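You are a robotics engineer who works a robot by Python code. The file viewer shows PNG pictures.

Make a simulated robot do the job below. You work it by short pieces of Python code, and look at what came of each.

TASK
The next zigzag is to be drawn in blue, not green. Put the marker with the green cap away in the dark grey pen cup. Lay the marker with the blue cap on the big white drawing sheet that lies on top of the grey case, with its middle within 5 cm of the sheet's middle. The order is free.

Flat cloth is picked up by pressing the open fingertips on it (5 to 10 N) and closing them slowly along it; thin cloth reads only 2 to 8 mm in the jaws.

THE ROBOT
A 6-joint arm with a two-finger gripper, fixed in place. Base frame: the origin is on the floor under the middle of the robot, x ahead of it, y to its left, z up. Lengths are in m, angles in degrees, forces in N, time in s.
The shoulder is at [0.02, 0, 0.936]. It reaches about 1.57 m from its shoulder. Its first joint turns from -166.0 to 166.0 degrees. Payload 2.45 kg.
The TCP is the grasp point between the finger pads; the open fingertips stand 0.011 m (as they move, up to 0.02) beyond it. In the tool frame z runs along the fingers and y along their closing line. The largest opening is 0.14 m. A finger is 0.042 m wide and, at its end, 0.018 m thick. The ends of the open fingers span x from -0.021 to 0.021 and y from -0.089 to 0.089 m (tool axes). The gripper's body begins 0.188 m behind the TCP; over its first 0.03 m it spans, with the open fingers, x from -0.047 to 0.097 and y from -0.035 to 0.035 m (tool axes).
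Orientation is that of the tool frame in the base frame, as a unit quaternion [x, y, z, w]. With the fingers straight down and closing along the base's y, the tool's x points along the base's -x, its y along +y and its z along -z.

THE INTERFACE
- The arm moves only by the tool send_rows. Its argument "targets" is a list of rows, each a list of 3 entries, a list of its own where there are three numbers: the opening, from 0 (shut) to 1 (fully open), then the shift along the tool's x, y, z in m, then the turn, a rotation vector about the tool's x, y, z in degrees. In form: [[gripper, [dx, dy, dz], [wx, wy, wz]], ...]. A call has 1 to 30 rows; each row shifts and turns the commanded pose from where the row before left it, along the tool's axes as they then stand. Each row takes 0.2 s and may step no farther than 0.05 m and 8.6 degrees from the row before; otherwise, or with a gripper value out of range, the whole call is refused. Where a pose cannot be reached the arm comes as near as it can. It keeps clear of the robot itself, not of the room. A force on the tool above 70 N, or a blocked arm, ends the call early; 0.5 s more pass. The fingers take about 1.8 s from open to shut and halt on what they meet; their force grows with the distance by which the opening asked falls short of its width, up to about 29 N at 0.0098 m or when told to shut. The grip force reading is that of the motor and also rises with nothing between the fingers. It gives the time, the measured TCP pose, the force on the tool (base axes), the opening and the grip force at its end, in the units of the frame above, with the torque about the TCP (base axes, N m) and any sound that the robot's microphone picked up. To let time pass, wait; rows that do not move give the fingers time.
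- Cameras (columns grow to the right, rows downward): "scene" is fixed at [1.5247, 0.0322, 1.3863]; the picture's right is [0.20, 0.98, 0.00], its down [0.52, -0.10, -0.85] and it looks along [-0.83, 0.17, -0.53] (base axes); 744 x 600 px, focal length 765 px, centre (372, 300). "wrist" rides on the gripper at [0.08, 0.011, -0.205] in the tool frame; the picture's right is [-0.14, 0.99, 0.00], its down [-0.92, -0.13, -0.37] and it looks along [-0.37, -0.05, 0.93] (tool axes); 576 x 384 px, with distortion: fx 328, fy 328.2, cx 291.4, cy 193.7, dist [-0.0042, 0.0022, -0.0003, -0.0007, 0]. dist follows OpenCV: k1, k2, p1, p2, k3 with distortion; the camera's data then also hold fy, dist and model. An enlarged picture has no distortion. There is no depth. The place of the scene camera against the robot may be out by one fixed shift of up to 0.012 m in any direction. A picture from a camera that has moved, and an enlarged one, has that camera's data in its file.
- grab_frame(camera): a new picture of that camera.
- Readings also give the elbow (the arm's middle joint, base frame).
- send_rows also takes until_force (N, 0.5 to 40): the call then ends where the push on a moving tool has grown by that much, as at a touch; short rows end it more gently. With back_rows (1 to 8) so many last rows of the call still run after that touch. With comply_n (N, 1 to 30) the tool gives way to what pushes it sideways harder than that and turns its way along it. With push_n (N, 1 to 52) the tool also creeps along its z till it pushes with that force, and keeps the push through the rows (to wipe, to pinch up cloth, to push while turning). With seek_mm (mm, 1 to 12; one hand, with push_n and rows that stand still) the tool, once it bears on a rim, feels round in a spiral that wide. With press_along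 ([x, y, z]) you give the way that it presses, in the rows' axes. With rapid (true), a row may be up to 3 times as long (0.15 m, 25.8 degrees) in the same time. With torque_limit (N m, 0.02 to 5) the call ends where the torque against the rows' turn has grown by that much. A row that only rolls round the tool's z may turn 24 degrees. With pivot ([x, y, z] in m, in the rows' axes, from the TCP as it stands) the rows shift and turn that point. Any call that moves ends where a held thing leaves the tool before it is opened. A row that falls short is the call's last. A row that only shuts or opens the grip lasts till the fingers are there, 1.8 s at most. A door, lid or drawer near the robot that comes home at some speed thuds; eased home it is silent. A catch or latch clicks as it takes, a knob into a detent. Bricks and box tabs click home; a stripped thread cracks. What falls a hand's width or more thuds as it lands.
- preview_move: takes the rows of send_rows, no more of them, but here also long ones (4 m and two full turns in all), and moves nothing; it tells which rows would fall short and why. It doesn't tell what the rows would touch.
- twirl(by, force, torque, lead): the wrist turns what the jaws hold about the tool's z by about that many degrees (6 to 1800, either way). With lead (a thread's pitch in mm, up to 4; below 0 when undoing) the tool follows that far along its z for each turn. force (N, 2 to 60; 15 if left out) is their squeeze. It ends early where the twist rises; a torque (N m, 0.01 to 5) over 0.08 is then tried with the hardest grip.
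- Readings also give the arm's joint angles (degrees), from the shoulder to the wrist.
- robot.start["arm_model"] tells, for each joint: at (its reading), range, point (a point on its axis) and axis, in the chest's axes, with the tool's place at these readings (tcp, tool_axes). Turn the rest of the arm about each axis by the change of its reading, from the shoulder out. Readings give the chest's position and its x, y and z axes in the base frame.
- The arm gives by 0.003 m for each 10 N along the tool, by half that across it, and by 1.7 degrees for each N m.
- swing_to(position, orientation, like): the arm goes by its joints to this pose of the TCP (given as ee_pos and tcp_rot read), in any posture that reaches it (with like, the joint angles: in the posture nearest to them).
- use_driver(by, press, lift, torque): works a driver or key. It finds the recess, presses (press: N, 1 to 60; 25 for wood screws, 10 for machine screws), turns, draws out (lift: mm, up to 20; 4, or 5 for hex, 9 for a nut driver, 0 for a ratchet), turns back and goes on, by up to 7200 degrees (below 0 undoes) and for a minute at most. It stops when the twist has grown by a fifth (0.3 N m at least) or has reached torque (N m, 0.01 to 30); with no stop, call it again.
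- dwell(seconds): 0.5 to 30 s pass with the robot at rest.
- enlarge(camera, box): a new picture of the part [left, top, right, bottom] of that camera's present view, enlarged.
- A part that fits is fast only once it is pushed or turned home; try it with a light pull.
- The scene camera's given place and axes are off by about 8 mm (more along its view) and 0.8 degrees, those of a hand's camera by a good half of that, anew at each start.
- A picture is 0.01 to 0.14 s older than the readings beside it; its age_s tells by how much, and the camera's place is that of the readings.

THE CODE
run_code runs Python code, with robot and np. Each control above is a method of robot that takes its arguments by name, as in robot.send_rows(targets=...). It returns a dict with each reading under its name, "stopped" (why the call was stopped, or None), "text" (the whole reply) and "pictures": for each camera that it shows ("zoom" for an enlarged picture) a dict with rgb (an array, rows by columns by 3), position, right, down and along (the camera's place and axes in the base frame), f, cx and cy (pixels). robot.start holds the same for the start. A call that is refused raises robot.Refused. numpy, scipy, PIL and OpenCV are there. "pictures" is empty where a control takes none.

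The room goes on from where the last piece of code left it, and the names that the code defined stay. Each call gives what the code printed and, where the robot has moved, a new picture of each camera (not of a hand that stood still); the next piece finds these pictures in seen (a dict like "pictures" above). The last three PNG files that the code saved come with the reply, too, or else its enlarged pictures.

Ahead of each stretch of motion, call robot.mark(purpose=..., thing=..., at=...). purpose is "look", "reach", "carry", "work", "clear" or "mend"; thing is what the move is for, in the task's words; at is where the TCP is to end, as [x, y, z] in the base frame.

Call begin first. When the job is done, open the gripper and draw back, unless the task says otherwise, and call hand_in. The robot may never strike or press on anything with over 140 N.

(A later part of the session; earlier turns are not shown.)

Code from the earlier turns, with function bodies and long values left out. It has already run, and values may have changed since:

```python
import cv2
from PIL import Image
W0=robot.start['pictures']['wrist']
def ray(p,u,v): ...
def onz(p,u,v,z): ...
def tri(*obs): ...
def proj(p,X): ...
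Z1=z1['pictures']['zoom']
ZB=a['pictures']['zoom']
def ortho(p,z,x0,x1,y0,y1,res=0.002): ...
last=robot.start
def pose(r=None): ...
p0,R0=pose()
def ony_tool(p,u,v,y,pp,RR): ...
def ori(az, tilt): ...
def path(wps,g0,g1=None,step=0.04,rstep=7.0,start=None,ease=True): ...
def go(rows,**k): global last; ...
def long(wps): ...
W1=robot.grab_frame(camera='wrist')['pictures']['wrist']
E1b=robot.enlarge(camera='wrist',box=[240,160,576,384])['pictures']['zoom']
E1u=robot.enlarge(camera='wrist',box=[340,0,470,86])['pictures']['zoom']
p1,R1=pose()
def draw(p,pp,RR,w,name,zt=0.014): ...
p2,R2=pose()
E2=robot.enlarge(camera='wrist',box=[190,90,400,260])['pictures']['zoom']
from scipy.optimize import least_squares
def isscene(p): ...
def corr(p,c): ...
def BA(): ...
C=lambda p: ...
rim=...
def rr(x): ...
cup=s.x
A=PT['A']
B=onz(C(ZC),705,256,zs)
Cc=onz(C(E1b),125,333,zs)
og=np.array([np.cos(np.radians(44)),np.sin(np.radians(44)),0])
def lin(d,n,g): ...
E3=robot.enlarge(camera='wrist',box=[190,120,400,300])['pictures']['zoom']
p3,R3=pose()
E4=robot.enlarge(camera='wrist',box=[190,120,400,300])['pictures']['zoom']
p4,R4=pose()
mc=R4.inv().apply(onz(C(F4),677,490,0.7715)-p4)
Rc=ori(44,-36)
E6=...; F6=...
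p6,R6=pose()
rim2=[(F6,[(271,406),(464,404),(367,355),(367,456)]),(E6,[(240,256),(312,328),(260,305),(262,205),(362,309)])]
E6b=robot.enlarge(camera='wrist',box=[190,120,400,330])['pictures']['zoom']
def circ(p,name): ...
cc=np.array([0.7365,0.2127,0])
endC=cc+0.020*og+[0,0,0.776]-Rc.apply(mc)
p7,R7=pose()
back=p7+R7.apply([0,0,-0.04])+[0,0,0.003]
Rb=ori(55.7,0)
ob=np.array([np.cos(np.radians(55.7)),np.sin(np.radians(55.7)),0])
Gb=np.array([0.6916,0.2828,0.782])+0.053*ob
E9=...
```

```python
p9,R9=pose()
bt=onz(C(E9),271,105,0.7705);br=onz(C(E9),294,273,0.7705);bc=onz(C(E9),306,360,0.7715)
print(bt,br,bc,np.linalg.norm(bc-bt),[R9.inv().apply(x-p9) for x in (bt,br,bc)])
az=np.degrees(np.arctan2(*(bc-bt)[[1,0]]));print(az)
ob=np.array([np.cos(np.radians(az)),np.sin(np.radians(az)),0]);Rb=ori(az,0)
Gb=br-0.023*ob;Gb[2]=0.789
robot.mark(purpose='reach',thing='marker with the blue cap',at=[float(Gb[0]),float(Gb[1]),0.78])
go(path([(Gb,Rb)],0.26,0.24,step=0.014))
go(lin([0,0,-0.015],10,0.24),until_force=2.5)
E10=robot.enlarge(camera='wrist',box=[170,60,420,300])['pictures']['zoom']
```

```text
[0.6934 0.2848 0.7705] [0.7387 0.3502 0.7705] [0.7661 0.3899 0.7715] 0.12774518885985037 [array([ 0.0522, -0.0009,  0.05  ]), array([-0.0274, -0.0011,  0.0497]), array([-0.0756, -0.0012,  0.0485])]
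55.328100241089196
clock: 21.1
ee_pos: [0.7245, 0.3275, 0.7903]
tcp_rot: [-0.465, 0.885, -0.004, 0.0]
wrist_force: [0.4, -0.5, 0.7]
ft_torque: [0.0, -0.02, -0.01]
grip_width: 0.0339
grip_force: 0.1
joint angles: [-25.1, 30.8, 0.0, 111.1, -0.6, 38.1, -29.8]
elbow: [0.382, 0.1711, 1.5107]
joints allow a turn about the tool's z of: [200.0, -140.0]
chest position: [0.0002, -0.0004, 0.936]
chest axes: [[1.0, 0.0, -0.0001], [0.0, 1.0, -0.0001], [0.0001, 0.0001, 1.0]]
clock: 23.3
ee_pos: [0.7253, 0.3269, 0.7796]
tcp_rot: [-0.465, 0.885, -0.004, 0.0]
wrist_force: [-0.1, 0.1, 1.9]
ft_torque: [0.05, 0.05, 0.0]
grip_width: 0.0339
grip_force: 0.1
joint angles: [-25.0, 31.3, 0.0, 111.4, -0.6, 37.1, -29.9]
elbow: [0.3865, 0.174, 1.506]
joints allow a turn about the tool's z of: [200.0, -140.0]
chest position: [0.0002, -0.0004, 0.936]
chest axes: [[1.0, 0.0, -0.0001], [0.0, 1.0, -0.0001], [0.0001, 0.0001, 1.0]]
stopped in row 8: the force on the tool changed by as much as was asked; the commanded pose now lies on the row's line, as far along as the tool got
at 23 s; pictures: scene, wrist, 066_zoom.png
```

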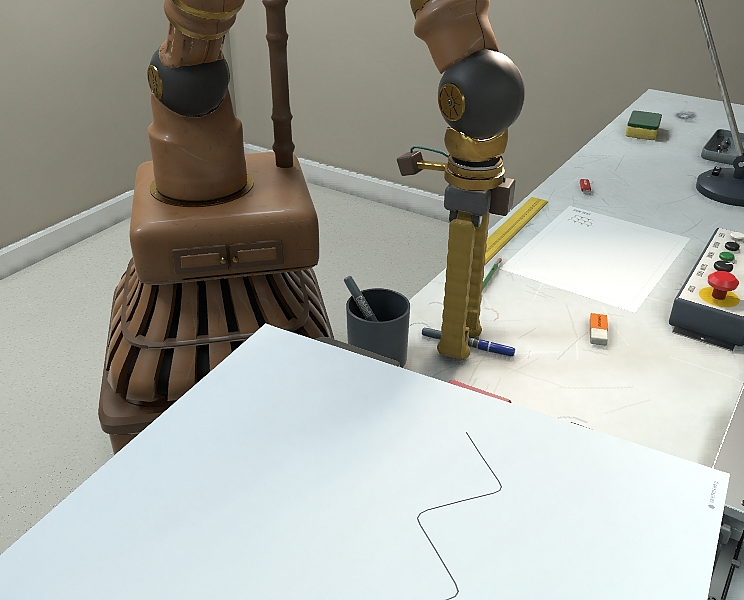

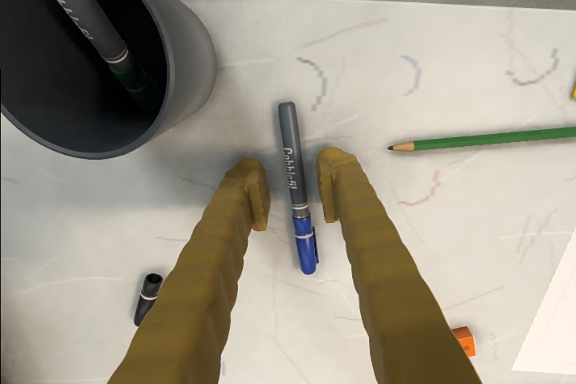

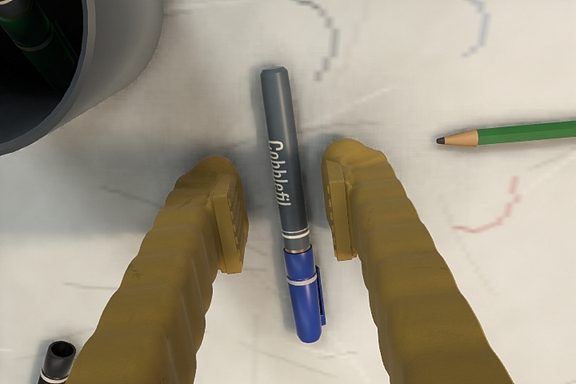

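```python
go([[0.2,[0,0,-0.0005],[0,0,0]],[0,[0,0,0],[0,0,0]],[0,[0,0,0],[0,0,0]]])
p11,R11=pose()
E11=robot.enlarge(camera='wrist',box=[170,60,420,300])['pictures']['zoom']
mid=np.array([1.151,0.116,0.938]);Rs=ori(50,0)
mm=R11.inv().apply((bt+bc)/2-p11);print(mm)
T=mid-Rs.apply([mm[0],0,0]);T[2]=0.938+(p11[2]-0.7645)
if 0.007<last['grip_width']<0.014:
    robot.mark(purpose='carry',thing='marker with the blue cap',at=[float(x) for x in T])
    rows=path([(p11+[0,0,0.04],R11),((0.765,0.315,0.945),ori(54,0)),((0.87,0.262,1.025),ori(53,0)),((1.08,0.145,1.03),ori(50.5,0)),(T+[0,0,0.04],Rs)],0,step=0.038)
    t=robot.preview_move(targets=rows)['text'];print(len(rows),t)
    if 'every row' in t:
        go(rows)
        E12=robot.enlarge(camera='wrist',box=[170,60,420,300])['pictures']['zoom']
```

```text
clock: 24.9
ee_pos: [0.7248, 0.3275, 0.7804]
tcp_rot: [-0.465, 0.885, -0.004, 0.0]
wrist_force: [-0.3, 0.4, 0.0]
mean force: [0.17, -0.37, 0.23]
ft_torque: [0.02, -0.03, -0.02]
grip_width: 0.0105
grip_force: 29.0
joint angles: [-25.1, 31.3, 0.0, 111.5, -0.6, 37.1, -29.8]
elbow: [0.3835, 0.1696, 1.5103]
joints allow a turn about the tool's z of: [200.0, -140.0]
chest position: [0.0002, -0.0004, 0.936]
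chest axes: [[1.0, 0.0, -0.0001], [0.0, 1.0, -0.0001], [0.0001, 0.0001, 1.0]]
[-0.011   0.0016  0.0093]
17 every row is in reach
clock: 26.3
ee_pos: [0.7691, 0.3134, 0.9535]
tcp_rot: [-0.456, 0.89, 0.002, -0.001]
wrist_force: [-1.1, 0.2, -0.2]
ft_torque: [0.0, -0.03, 0.02]
grip_width: 0.0
grip_force: 27.4
joint angles: [-22.5, 24.7, 0.0, 100.6, 0.3, 54.8, -31.9]
elbow: [0.3322, 0.1307, 1.5526]
joints allow a turn about the tool's z of: [200.0, -140.0]
chest position: [0.0002, -0.0004, 0.936]
chest axes: [[1.0, 0.0, -0.0001], [0.0, 1.0, -0.0001], [0.0001, 0.0001, 1.0]]
stopped in row 6: the held thing left the tool; the commanded pose is now the measured one
at 26 s; pictures: scene, wrist, 069_zoom.png, 072_zoom.png
```

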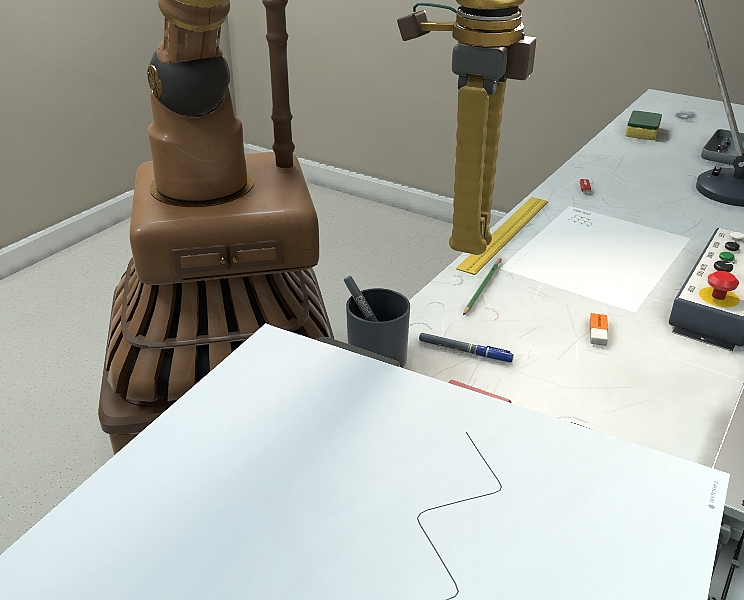

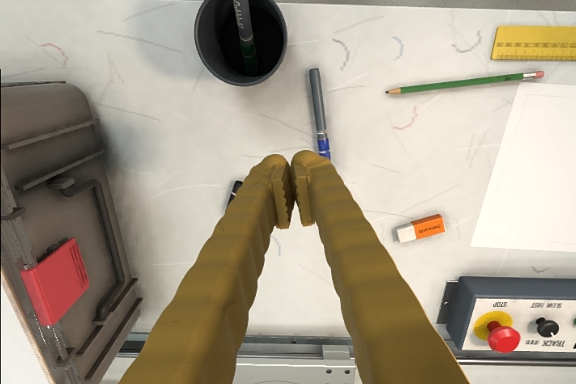

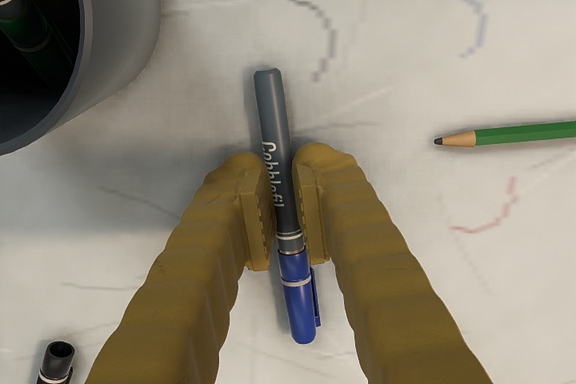

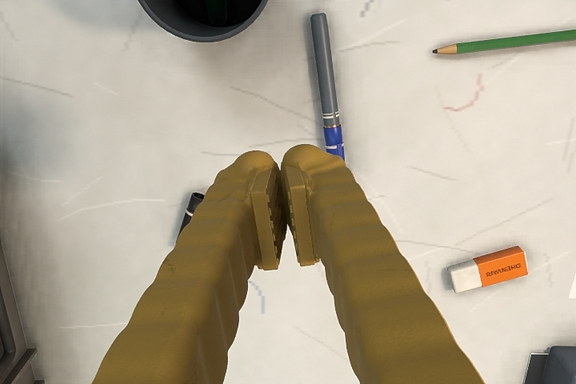

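```python
F12=robot.enlarge(camera='scene',box=[404,300,528,400])['pictures']['zoom']
F12f=robot.enlarge(camera='scene',box=[410,180,534,280])['pictures']['zoom']
E12=robot.enlarge(camera='wrist',box=[240,55,390,240])['pictures']['zoom']
```

```text
at 26 s; pictures: 074_zoom.png, 075_zoom.png, 076_zoom.png
```

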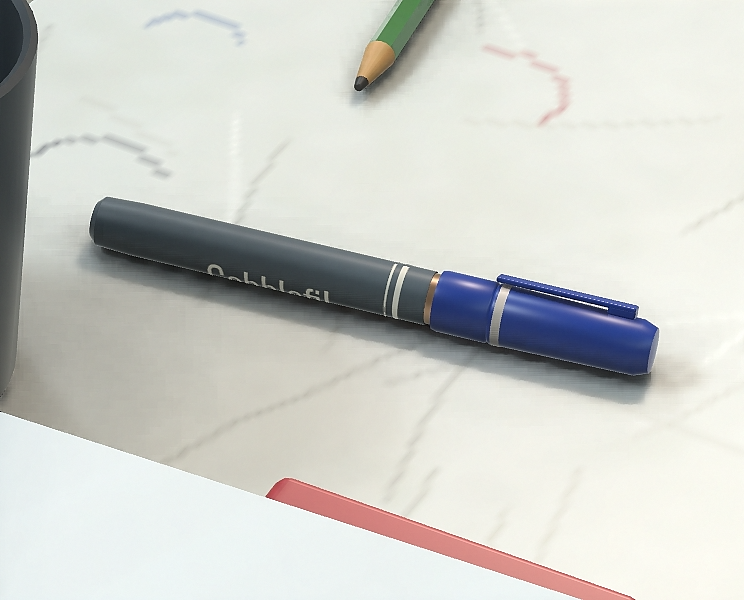

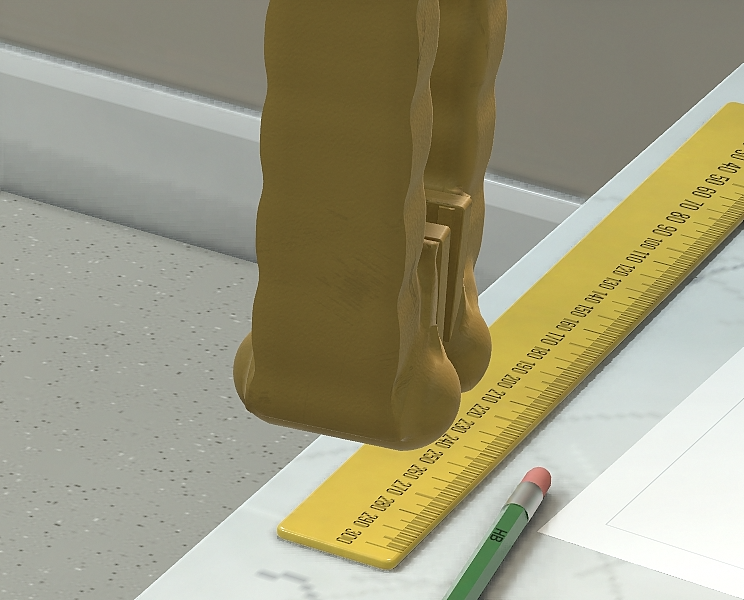

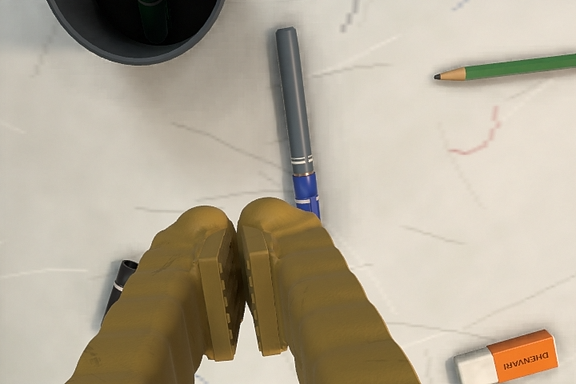

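```python
p12,R12=pose()
off=np.mean([bt-onz(C(ZB),128,251,0.7705),bc-onz(C(ZB),656,370,0.7715)],0)
bt2=onz(C(F12),95,220,0.7705)+off;br2=onz(C(F12),432,298,0.7705)+off;bc2=onz(C(F12),654,349,0.7715)+off
print(off,bt2,br2,bc2,onz(C(E12),286,29,0.7705),onz(C(E12),304,174,0.7705))
az=np.degrees(np.arctan2(*(bc2-bt2)[[1,0]]));print(az)
ob=np.array([np.cos(np.radians(az)),np.sin(np.radians(az)),0]);Rb=ori(az,0)
Gb=bt2+0.090*ob;Gb[2]=0.786
robot.mark(purpose='mend',thing='marker with the blue cap',at=[float(Gb[0]),float(Gb[1]),0.78])
rows=path([(Gb+[0,0,0.04],Rb),(Gb,Rb)],0.24,step=0.03)
go(rows)
E13=robot.enlarge(camera='wrist',box=[170,30,420,270])['pictures']['zoom']
```

```text
[0.0038 0.0019 0.    ] [0.7051 0.278  0.7705] [0.7488 0.3428 0.7705] [0.7775 0.3833 0.7715] [0.7051 0.2782 0.7705] [0.7502 0.3434 0.7705]
55.4912189053624
clock: 28.2
ee_pos: [0.7555, 0.3522, 0.785]
tcp_rot: [-0.466, 0.885, 0.0, 0.001]
wrist_force: [0.0, -0.8, 0.5]
ft_torque: [0.02, -0.01, 0.0]
grip_width: 0.0338
grip_force: 0.1
joint angles: [-25.6, 33.2, 0.0, 106.7, 0.1, 39.9, -30.0]
elbow: [0.4026, 0.1826, 1.4966]
joints allow a turn about the tool's z of: [200.0, -140.0]
chest position: [0.0002, -0.0004, 0.936]
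chest axes: [[1.0, 0.0, -0.0001], [0.0, 1.0, -0.0001], [0.0001, 0.0001, 1.0]]
at 28 s; pictures: scene, wrist, 078_zoom.png
```

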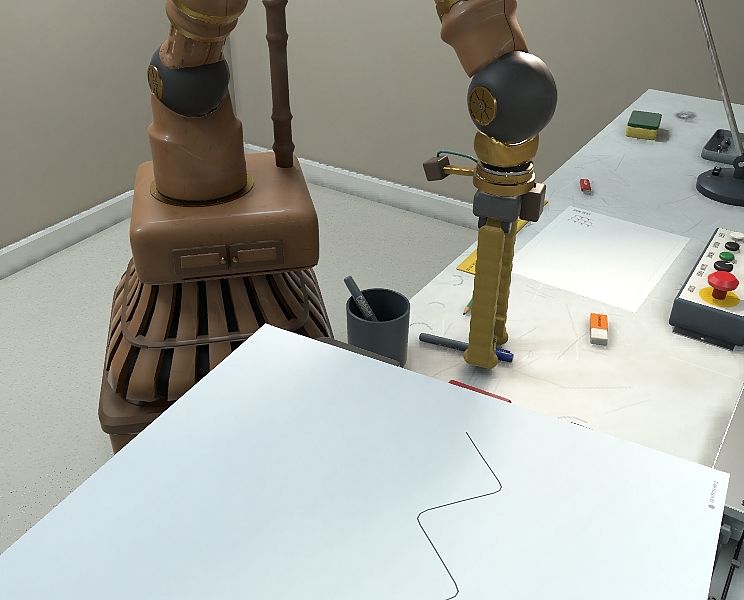

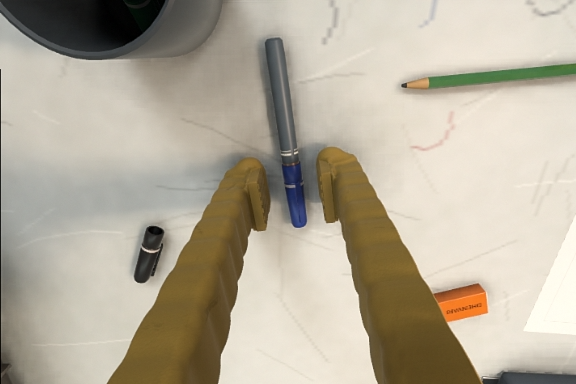

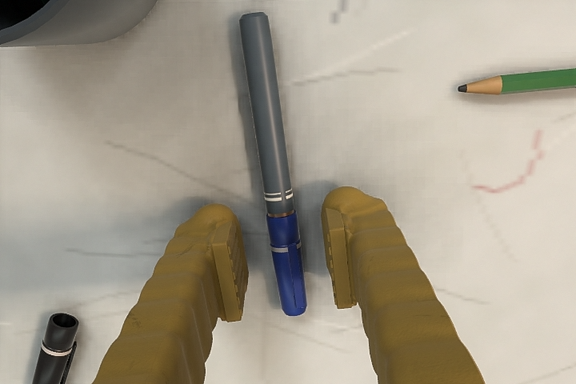

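```python
go(lin([0,0,-0.009],6,0.2),until_force=2.5)
gh=0.0085/0.14
go([[gh,[0,0,0],[0,0,0]],[gh,[0,0,0],[0,0,0]],[gh,[0,0,0],[0,0,0]]])
E14=robot.enlarge(camera='wrist',box=[170,30,420,270])['pictures']['zoom']
F14=robot.enlarge(camera='scene',box=[404,300,528,400])['pictures']['zoom']
```

```text
clock: 29.9
ee_pos: [0.7568, 0.3531, 0.7798]
tcp_rot: [-0.466, 0.885, 0.001, 0.001]
wrist_force: [-0.2, -0.6, 1.4]
ft_torque: [-0.01, 0.05, 0.01]
grip_width: 0.0278
grip_force: 0.1
joint angles: [-25.6, 33.6, 0.0, 106.7, 0.1, 39.5, -30.1]
elbow: [0.4075, 0.1844, 1.4924]
joints allow a turn about the tool's z of: [200.0, -140.0]
chest position: [0.0002, -0.0004, 0.936]
chest axes: [[1.0, 0.0, -0.0001], [0.0, 1.0, -0.0001], [0.0001, 0.0001, 1.0]]
stopped in row 6: the force on the tool changed by as much as was asked; the commanded pose now lies on the row's line, as far along as the tool got
clock: 31.2
ee_pos: [0.7576, 0.3527, 0.7797]
tcp_rot: [-0.466, 0.885, 0.001, 0.001]
wrist_force: [0.5, 0.5, 0.8]
mean force: [-0.35, 0.32, 0.96]
ft_torque: [0.0, 0.01, 0.01]
grip_width: 0.0125
grip_force: 10.5
joint angles: [-25.5, 33.6, 0.0, 106.7, 0.1, 39.5, -30.1]
elbow: [0.4066, 0.1845, 1.4942]
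joints allow a turn about the tool's z of: [200.0, -140.0]
chest position: [0.0002, -0.0004, 0.936]
chest axes: [[1.0, 0.0, -0.0001], [0.0, 1.0, -0.0001], [0.0001, 0.0001, 1.0]]
at 31 s; pictures: scene, wrist, 082_zoom.png, 083_zoom.png
```

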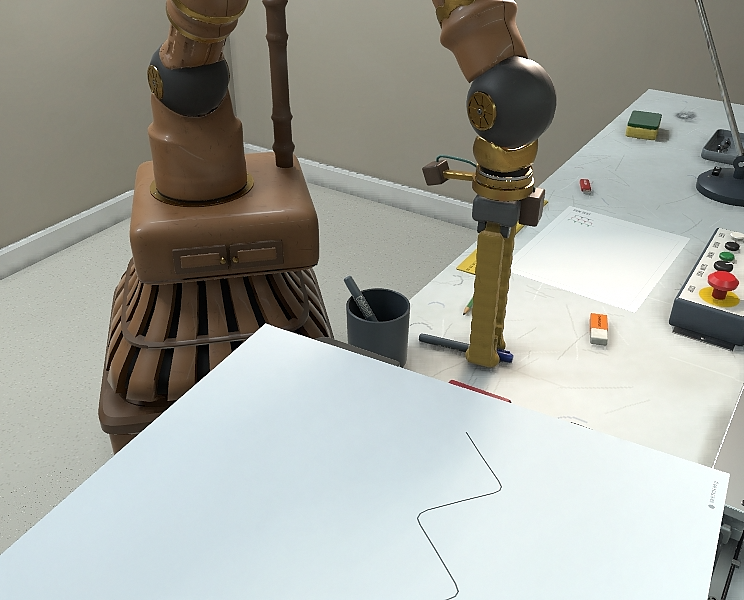

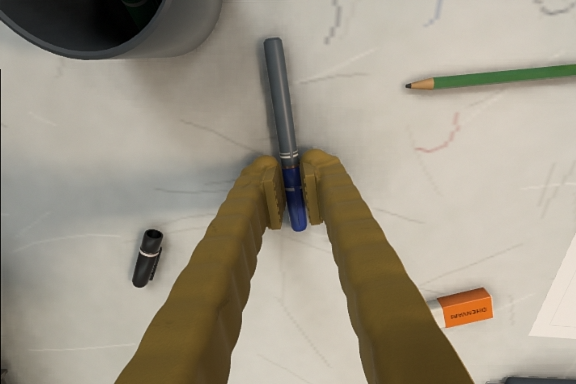

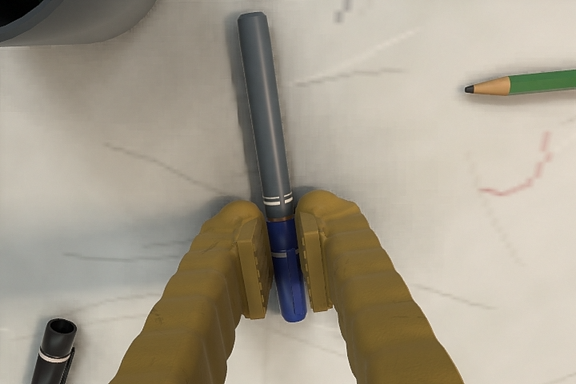

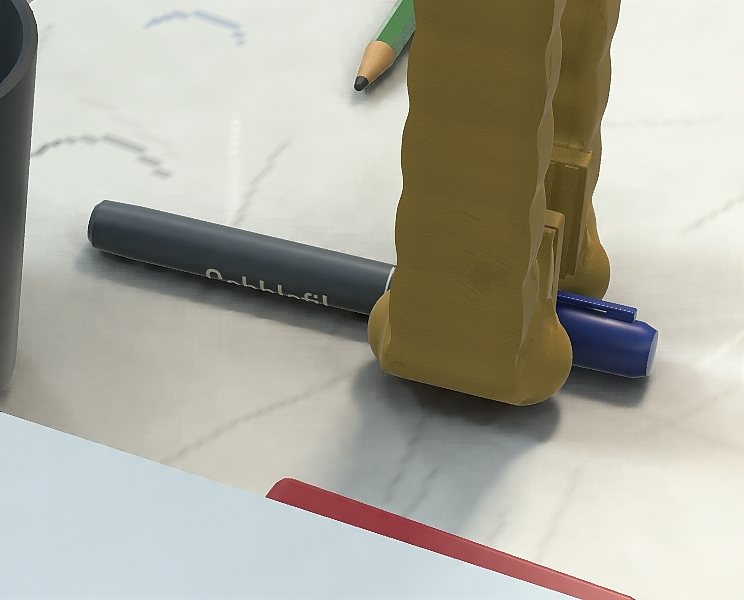

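```python
p14,R14=pose()
mm=R14.inv().apply((bt2+bc2)/2-p14);print(mm)
T=mid-Rs.apply([mm[0],0,0]);T[2]=0.938+(p14[2]-0.7645)
robot.mark(purpose='carry',thing='marker with the blue cap',at=[float(x) for x in T])
go([[gh,[0,0,-d],[0,0,0]] for d in (0.002,0.004,0.005,0.005)])
r=robot.dwell(seconds=1.0);print(r['grip_width'],r['grip_force'])
E15=robot.enlarge(camera='wrist',box=[170,30,420,270])['pictures']['zoom']
F15=robot.enlarge(camera='scene',box=[404,300,528,400])['pictures']['zoom']
```

```text
[0.0274 0.001  0.0086]
clock: 32.3
ee_pos: [0.7581, 0.3531, 0.7957]
tcp_rot: [-0.466, 0.885, 0.001, 0.001]
wrist_force: [0.6, 0.0, 0.9]
ft_torque: [-0.03, 0.02, 0.0]
grip_width: 0.0125
grip_force: 10.2
joint angles: [-25.5, 32.7, 0.0, 106.3, 0.1, 40.8, -30.1]
elbow: [0.3953, 0.1817, 1.4979]
joints allow a turn about the tool's z of: [200.0, -140.0]
chest position: [0.0002, -0.0004, 0.936]
chest axes: [[1.0, 0.0, -0.0001], [0.0, 1.0, -0.0001], [0.0001, 0.0001, 1.0]]
0.0125 10.0
at 33 s; pictures: scene, wrist, 087_zoom.png, 088_zoom.png
```

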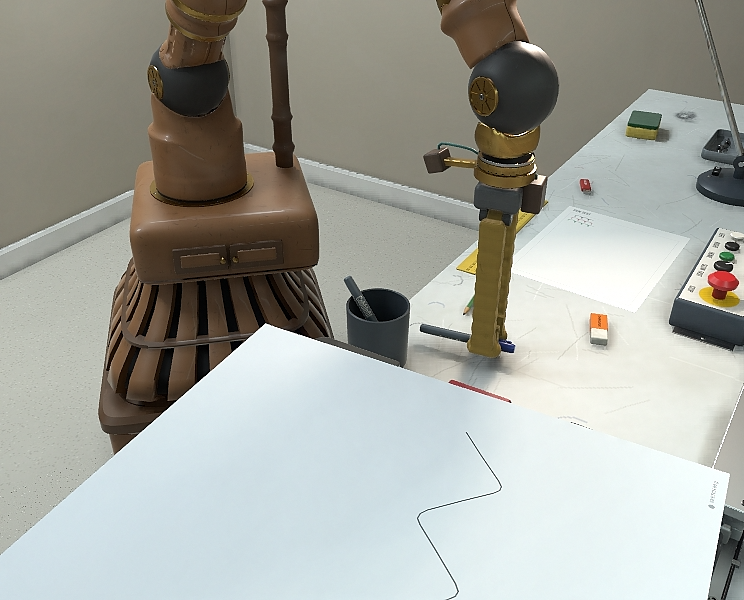

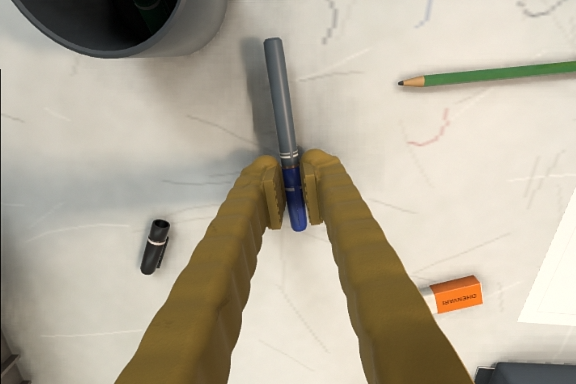

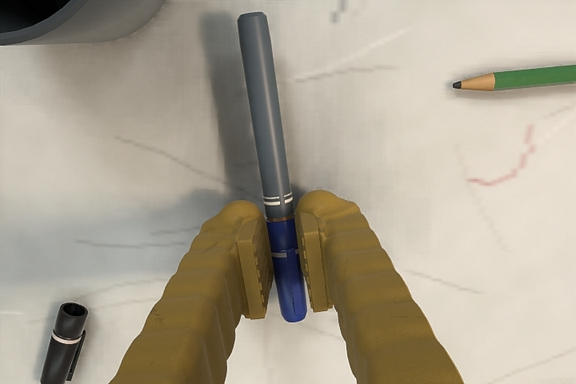

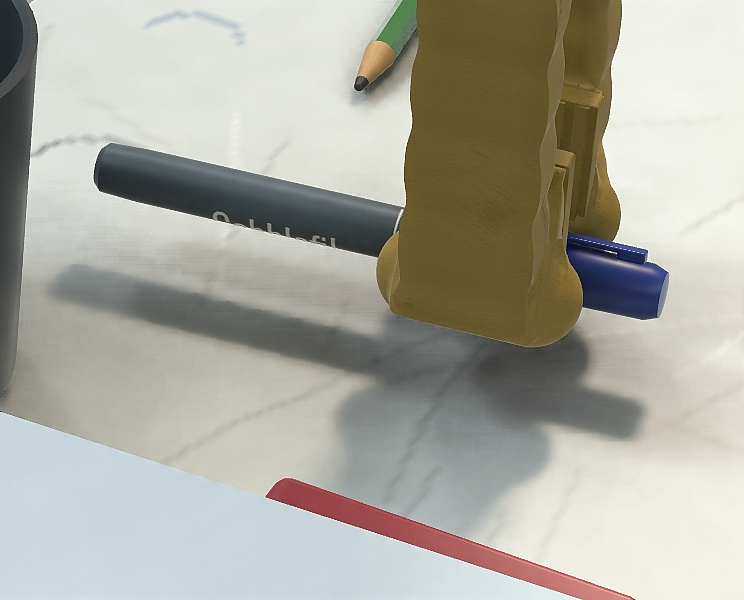

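```python
rows=path([((0.768,0.353,0.875),R14),((0.815,0.335,0.965),ori(54,0)),((0.915,0.28,1.015),ori(53,0)),((1.10,0.17,1.012),ori(50.5,0)),(T+[0,0,0.03],Rs)],gh,step=0.034)
t=robot.preview_move(targets=rows)['text'];print(len(rows),t,T)
if 'every row' in t:
    go(rows)
    F16=robot.enlarge(camera='scene',box=[290,420,510,590])['pictures']['zoom']
```

```text
18 every row is in reach [1.1686 0.137  0.9532]
clock: 37.7
ee_pos: [1.1665, 0.1379, 0.984]
tcp_rot: [-0.423, 0.906, -0.003, 0.001]
wrist_force: [-0.1, 0.1, -0.2]
ft_torque: [0.03, 0.02, 0.01]
grip_width: 0.0125
grip_force: 10.5
joint angles: [-6.9, 55.0, 0.0, 39.5, -0.2, 85.3, -43.1]
elbow: [0.6196, 0.0721, 1.2964]
joints allow a turn about the tool's z of: [210.0, -130.0]
chest position: [0.0003, -0.0005, 0.936]
chest axes: [[1.0, 0.0, -0.0002], [0.0, 1.0, 0.0], [0.0002, 0.0, 1.0]]
at 38 s; pictures: scene, wrist, 092_zoom.png
```

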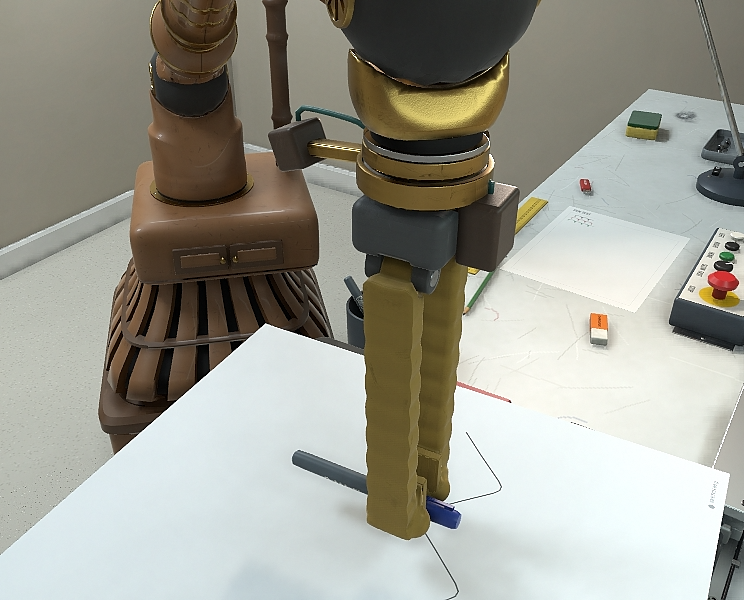

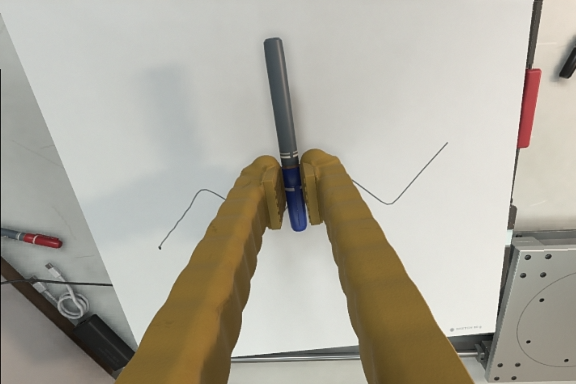

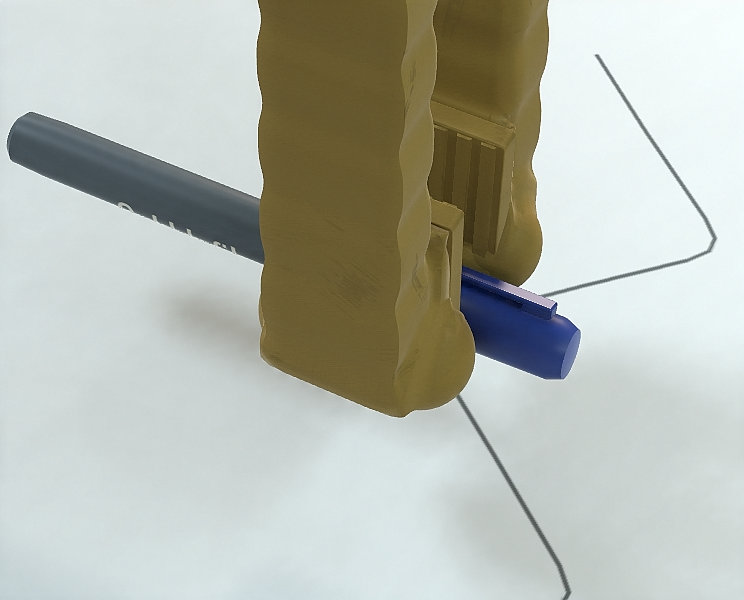

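```python
W16=seen['wrist']
print(tri((C(W16),447,143),(C(Z1),282,470),(C(E1b),205,189)))
u=(B-A)/np.linalg.norm(B-A);v=(Cc-B)/np.linalg.norm(Cc-B)
for uv in [(0,12),(137,345),(495,332),(533,0),(233,357)]:
    X=onz(C(W16),*uv,0.938)-mid;print(uv,round(X@u,4),round(X@v,4))
go(path([(T+[0,0,0.008],Rs)],gh,step=0.01))
go(lin([0,0,-0.018],12,gh),until_force=2.0)
F17=robot.enlarge(camera='scene',box=[280,440,500,600])['pictures']['zoom']
```

```text
(array([1.0719, 0.2105, 0.9384]), [0.002, 0.0016, 0.0013])
(0, 12) -0.1084 0.1832
(137, 345) 0.1932 0.1821
(495, 332) 0.2206 -0.1749
(533, 0) -0.0666 -0.1739
(233, 357) 0.2211 0.0882
clock: 38.9
ee_pos: [1.1688, 0.136, 0.9603]
tcp_rot: [-0.423, 0.906, 0.002, -0.003]
wrist_force: [0.1, -0.6, 0.3]
ft_torque: [-0.02, 0.01, 0.02]
grip_width: 0.0125
grip_force: 10.0
joint angles: [-6.7, 55.8, 0.0, 40.2, 0.0, 84.2, -43.3]
elbow: [0.6228, 0.0682, 1.2896]
joints allow a turn about the tool's z of: [210.0, -120.0]
chest position: [0.0003, -0.0005, 0.936]
chest axes: [[1.0, 0.0, -0.0002], [0.0, 1.0, 0.0], [0.0002, 0.0, 1.0]]
clock: 40.5
ee_pos: [1.1682, 0.1362, 0.9539]
tcp_rot: [-0.423, 0.906, 0.001, -0.002]
wrist_force: [0.0, -0.6, 1.4]
ft_torque: [0.0, -0.03, -0.01]
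grip_width: 0.0125
grip_force: 10.4
joint angles: [-6.7, 55.9, 0.0, 40.5, 0.0, 83.8, -43.3]
elbow: [0.622, 0.0688, 1.289]
joints allow a turn about the tool's z of: [210.0, -120.0]
chest position: [0.0002, -0.0005, 0.936]
chest axes: [[1.0, 0.0, -0.0001], [0.0, 1.0, 0.0], [0.0001, 0.0, 1.0]]
stopped in row 6: the force on the tool changed by as much as was asked; the commanded pose now lies on the row's line, as far along as the tool got
at 41 s; pictures: scene, wrist, 096_zoom.png
```

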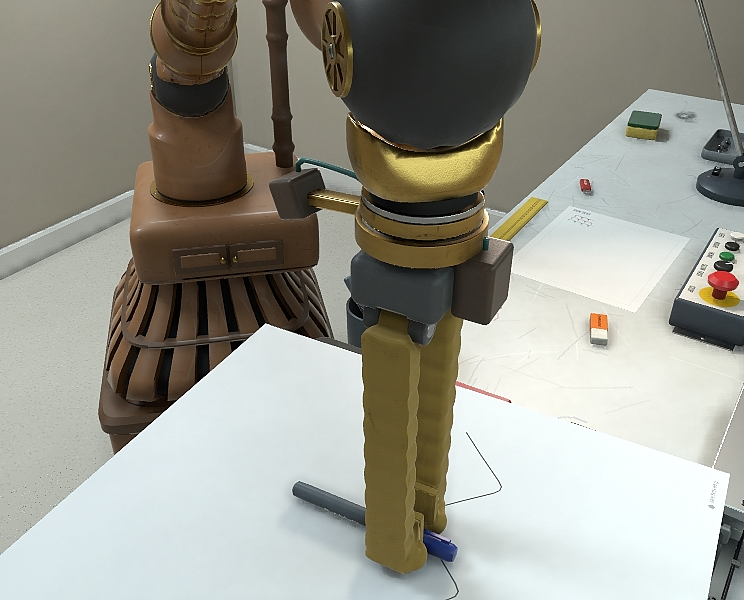

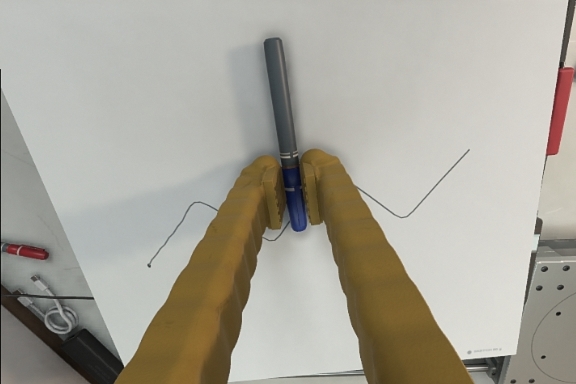

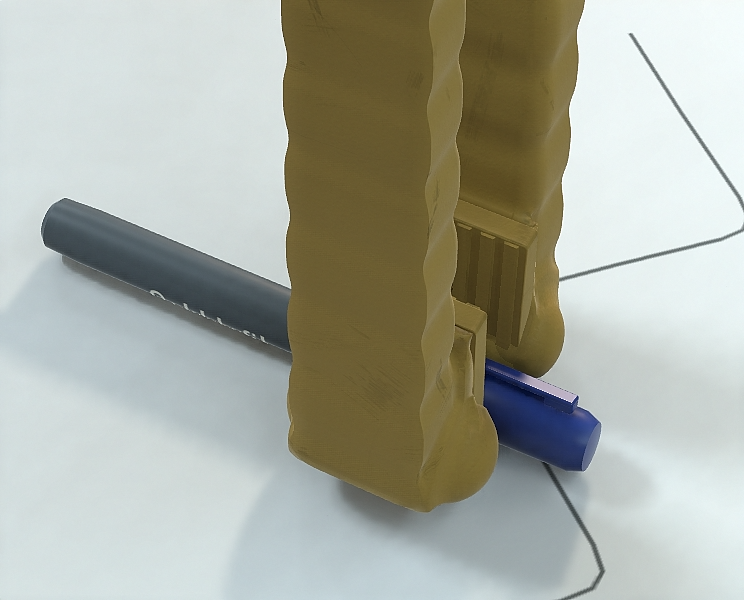

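```python
p17,R17=pose()
end=np.array([1.11,0.125,1.10])
robot.mark(purpose='clear',thing='marker with the blue cap',at=[float(x) for x in end])
go([[0.125,[0,0,0],[0,0,0]],[0.2,[0,0,-0.001],[0,0,0]],[0.26,[0,0,-0.003],[0,0,0]]]+path([(p17+[0,0,0.06],R17),(end,R17)],0.26,1.0,step=0.028,start=(p17+[0,0,0.004],R17)))
Wa=robot.grab_frame(camera='wrist')['pictures']['wrist']
Fa=robot.enlarge(camera='scene',box=[270,440,490,600])['pictures']['zoom']
r=robot.dwell(seconds=1.5)
Fb=robot.enlarge(camera='scene',box=[270,440,490,600])['pictures']['zoom']
print(r['grip_width'],np.abs(Fa['rgb'].astype(int)-Fb['rgb']).max())
```

```text
clock: 43.0
ee_pos: [1.1119, 0.1242, 1.1003]
tcp_rot: [-0.422, 0.906, 0.001, 0.0]
wrist_force: [-0.5, 0.4, -0.1]
ft_torque: [0.02, -0.02, 0.01]
grip_width: 0.14
grip_force: 0.1
joint angles: [-6.4, 47.4, 0.0, 42.7, 0.1, 89.8, -43.6]
elbow: [0.5644, 0.0617, 1.3732]
joints allow a turn about the tool's z of: [210.0, -120.0]
chest position: [0.0002, -0.0005, 0.936]
chest axes: [[1.0, 0.0, -0.0002], [0.0, 1.0, 0.0], [0.0002, 0.0, 1.0]]
0.14 7
at 45 s; pictures: scene, wrist, 100_zoom.png, 102_zoom.png
```

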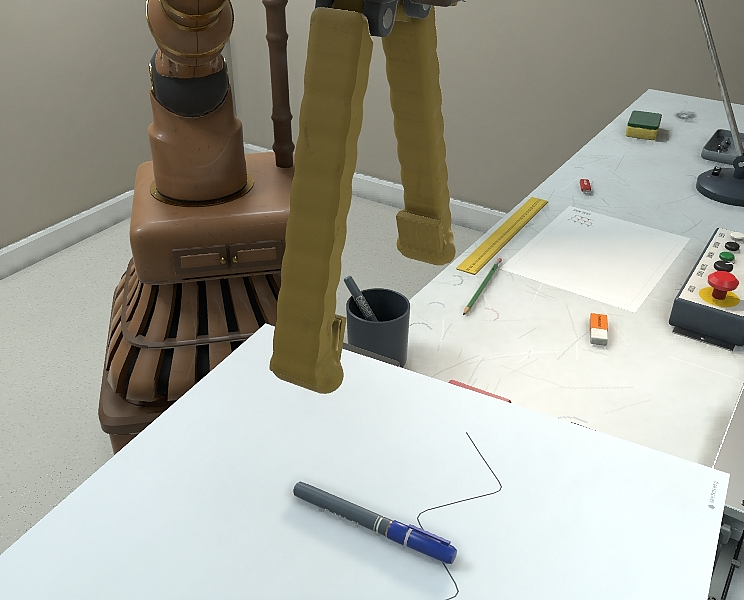

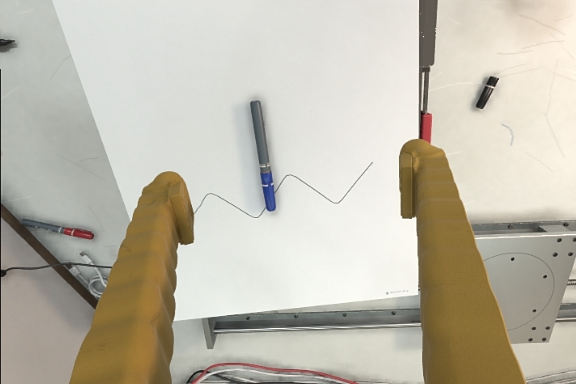

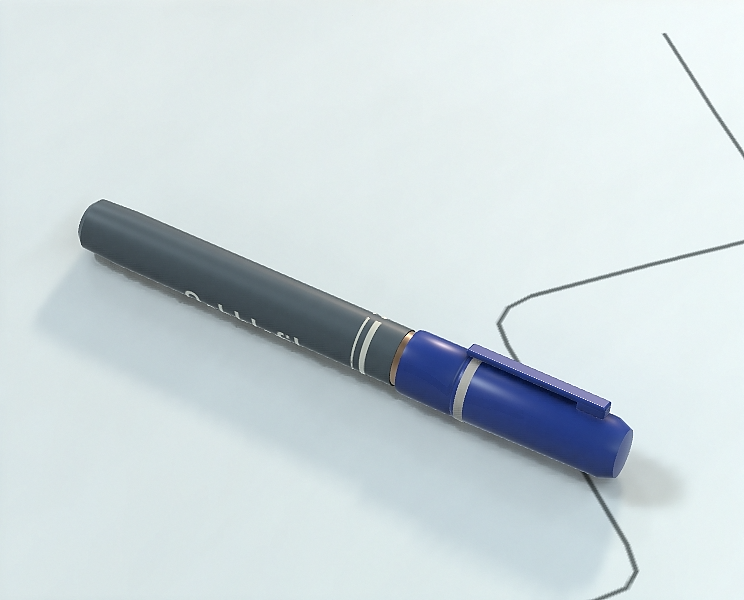

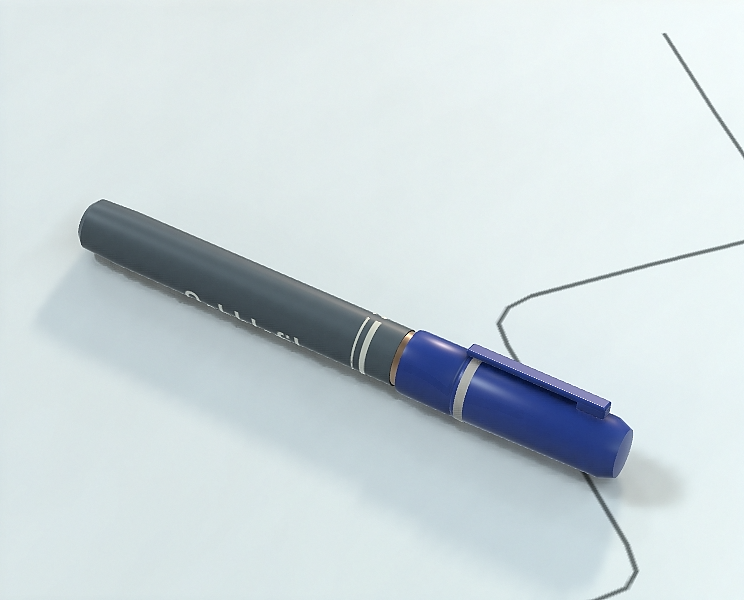

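```python
m1=(onz(C(Fb),88,222,0.944)+onz(C(Fb),623,453,0.945))/2
m2=(onz(C(Wa),255,101,0.944)+onz(C(Wa),271,210,0.945))/2
print(m1,m2,np.linalg.norm((m1-mid)[:2]),np.linalg.norm((m2-mid)[:2]))
for uv in [(52,0),(130,218),(418,0),(418,294),(175,321)]:
    X=onz(C(Wa),*uv,0.938)-m2;print(uv,round(X@u,4),round(X@v,4))
print(round((A-m1)@u,4),round((B-m1)@u,4))
```

```text
[1.1502 0.1135 0.9445] [1.152  0.1127 0.9445] 0.002570133413345818 0.003434892606193142
(52, 0) -0.1848 0.1809
(130, 218) 0.0551 0.1789
(418, 0) -0.1366 -0.1754
(418, 294) 0.2178 -0.1777
(175, 321) 0.2215 0.166
-0.2134 0.2182
at 45 s; pictures: none, as the robot has not moved
```

Request:
hand_in()

```text
Handed in.
```

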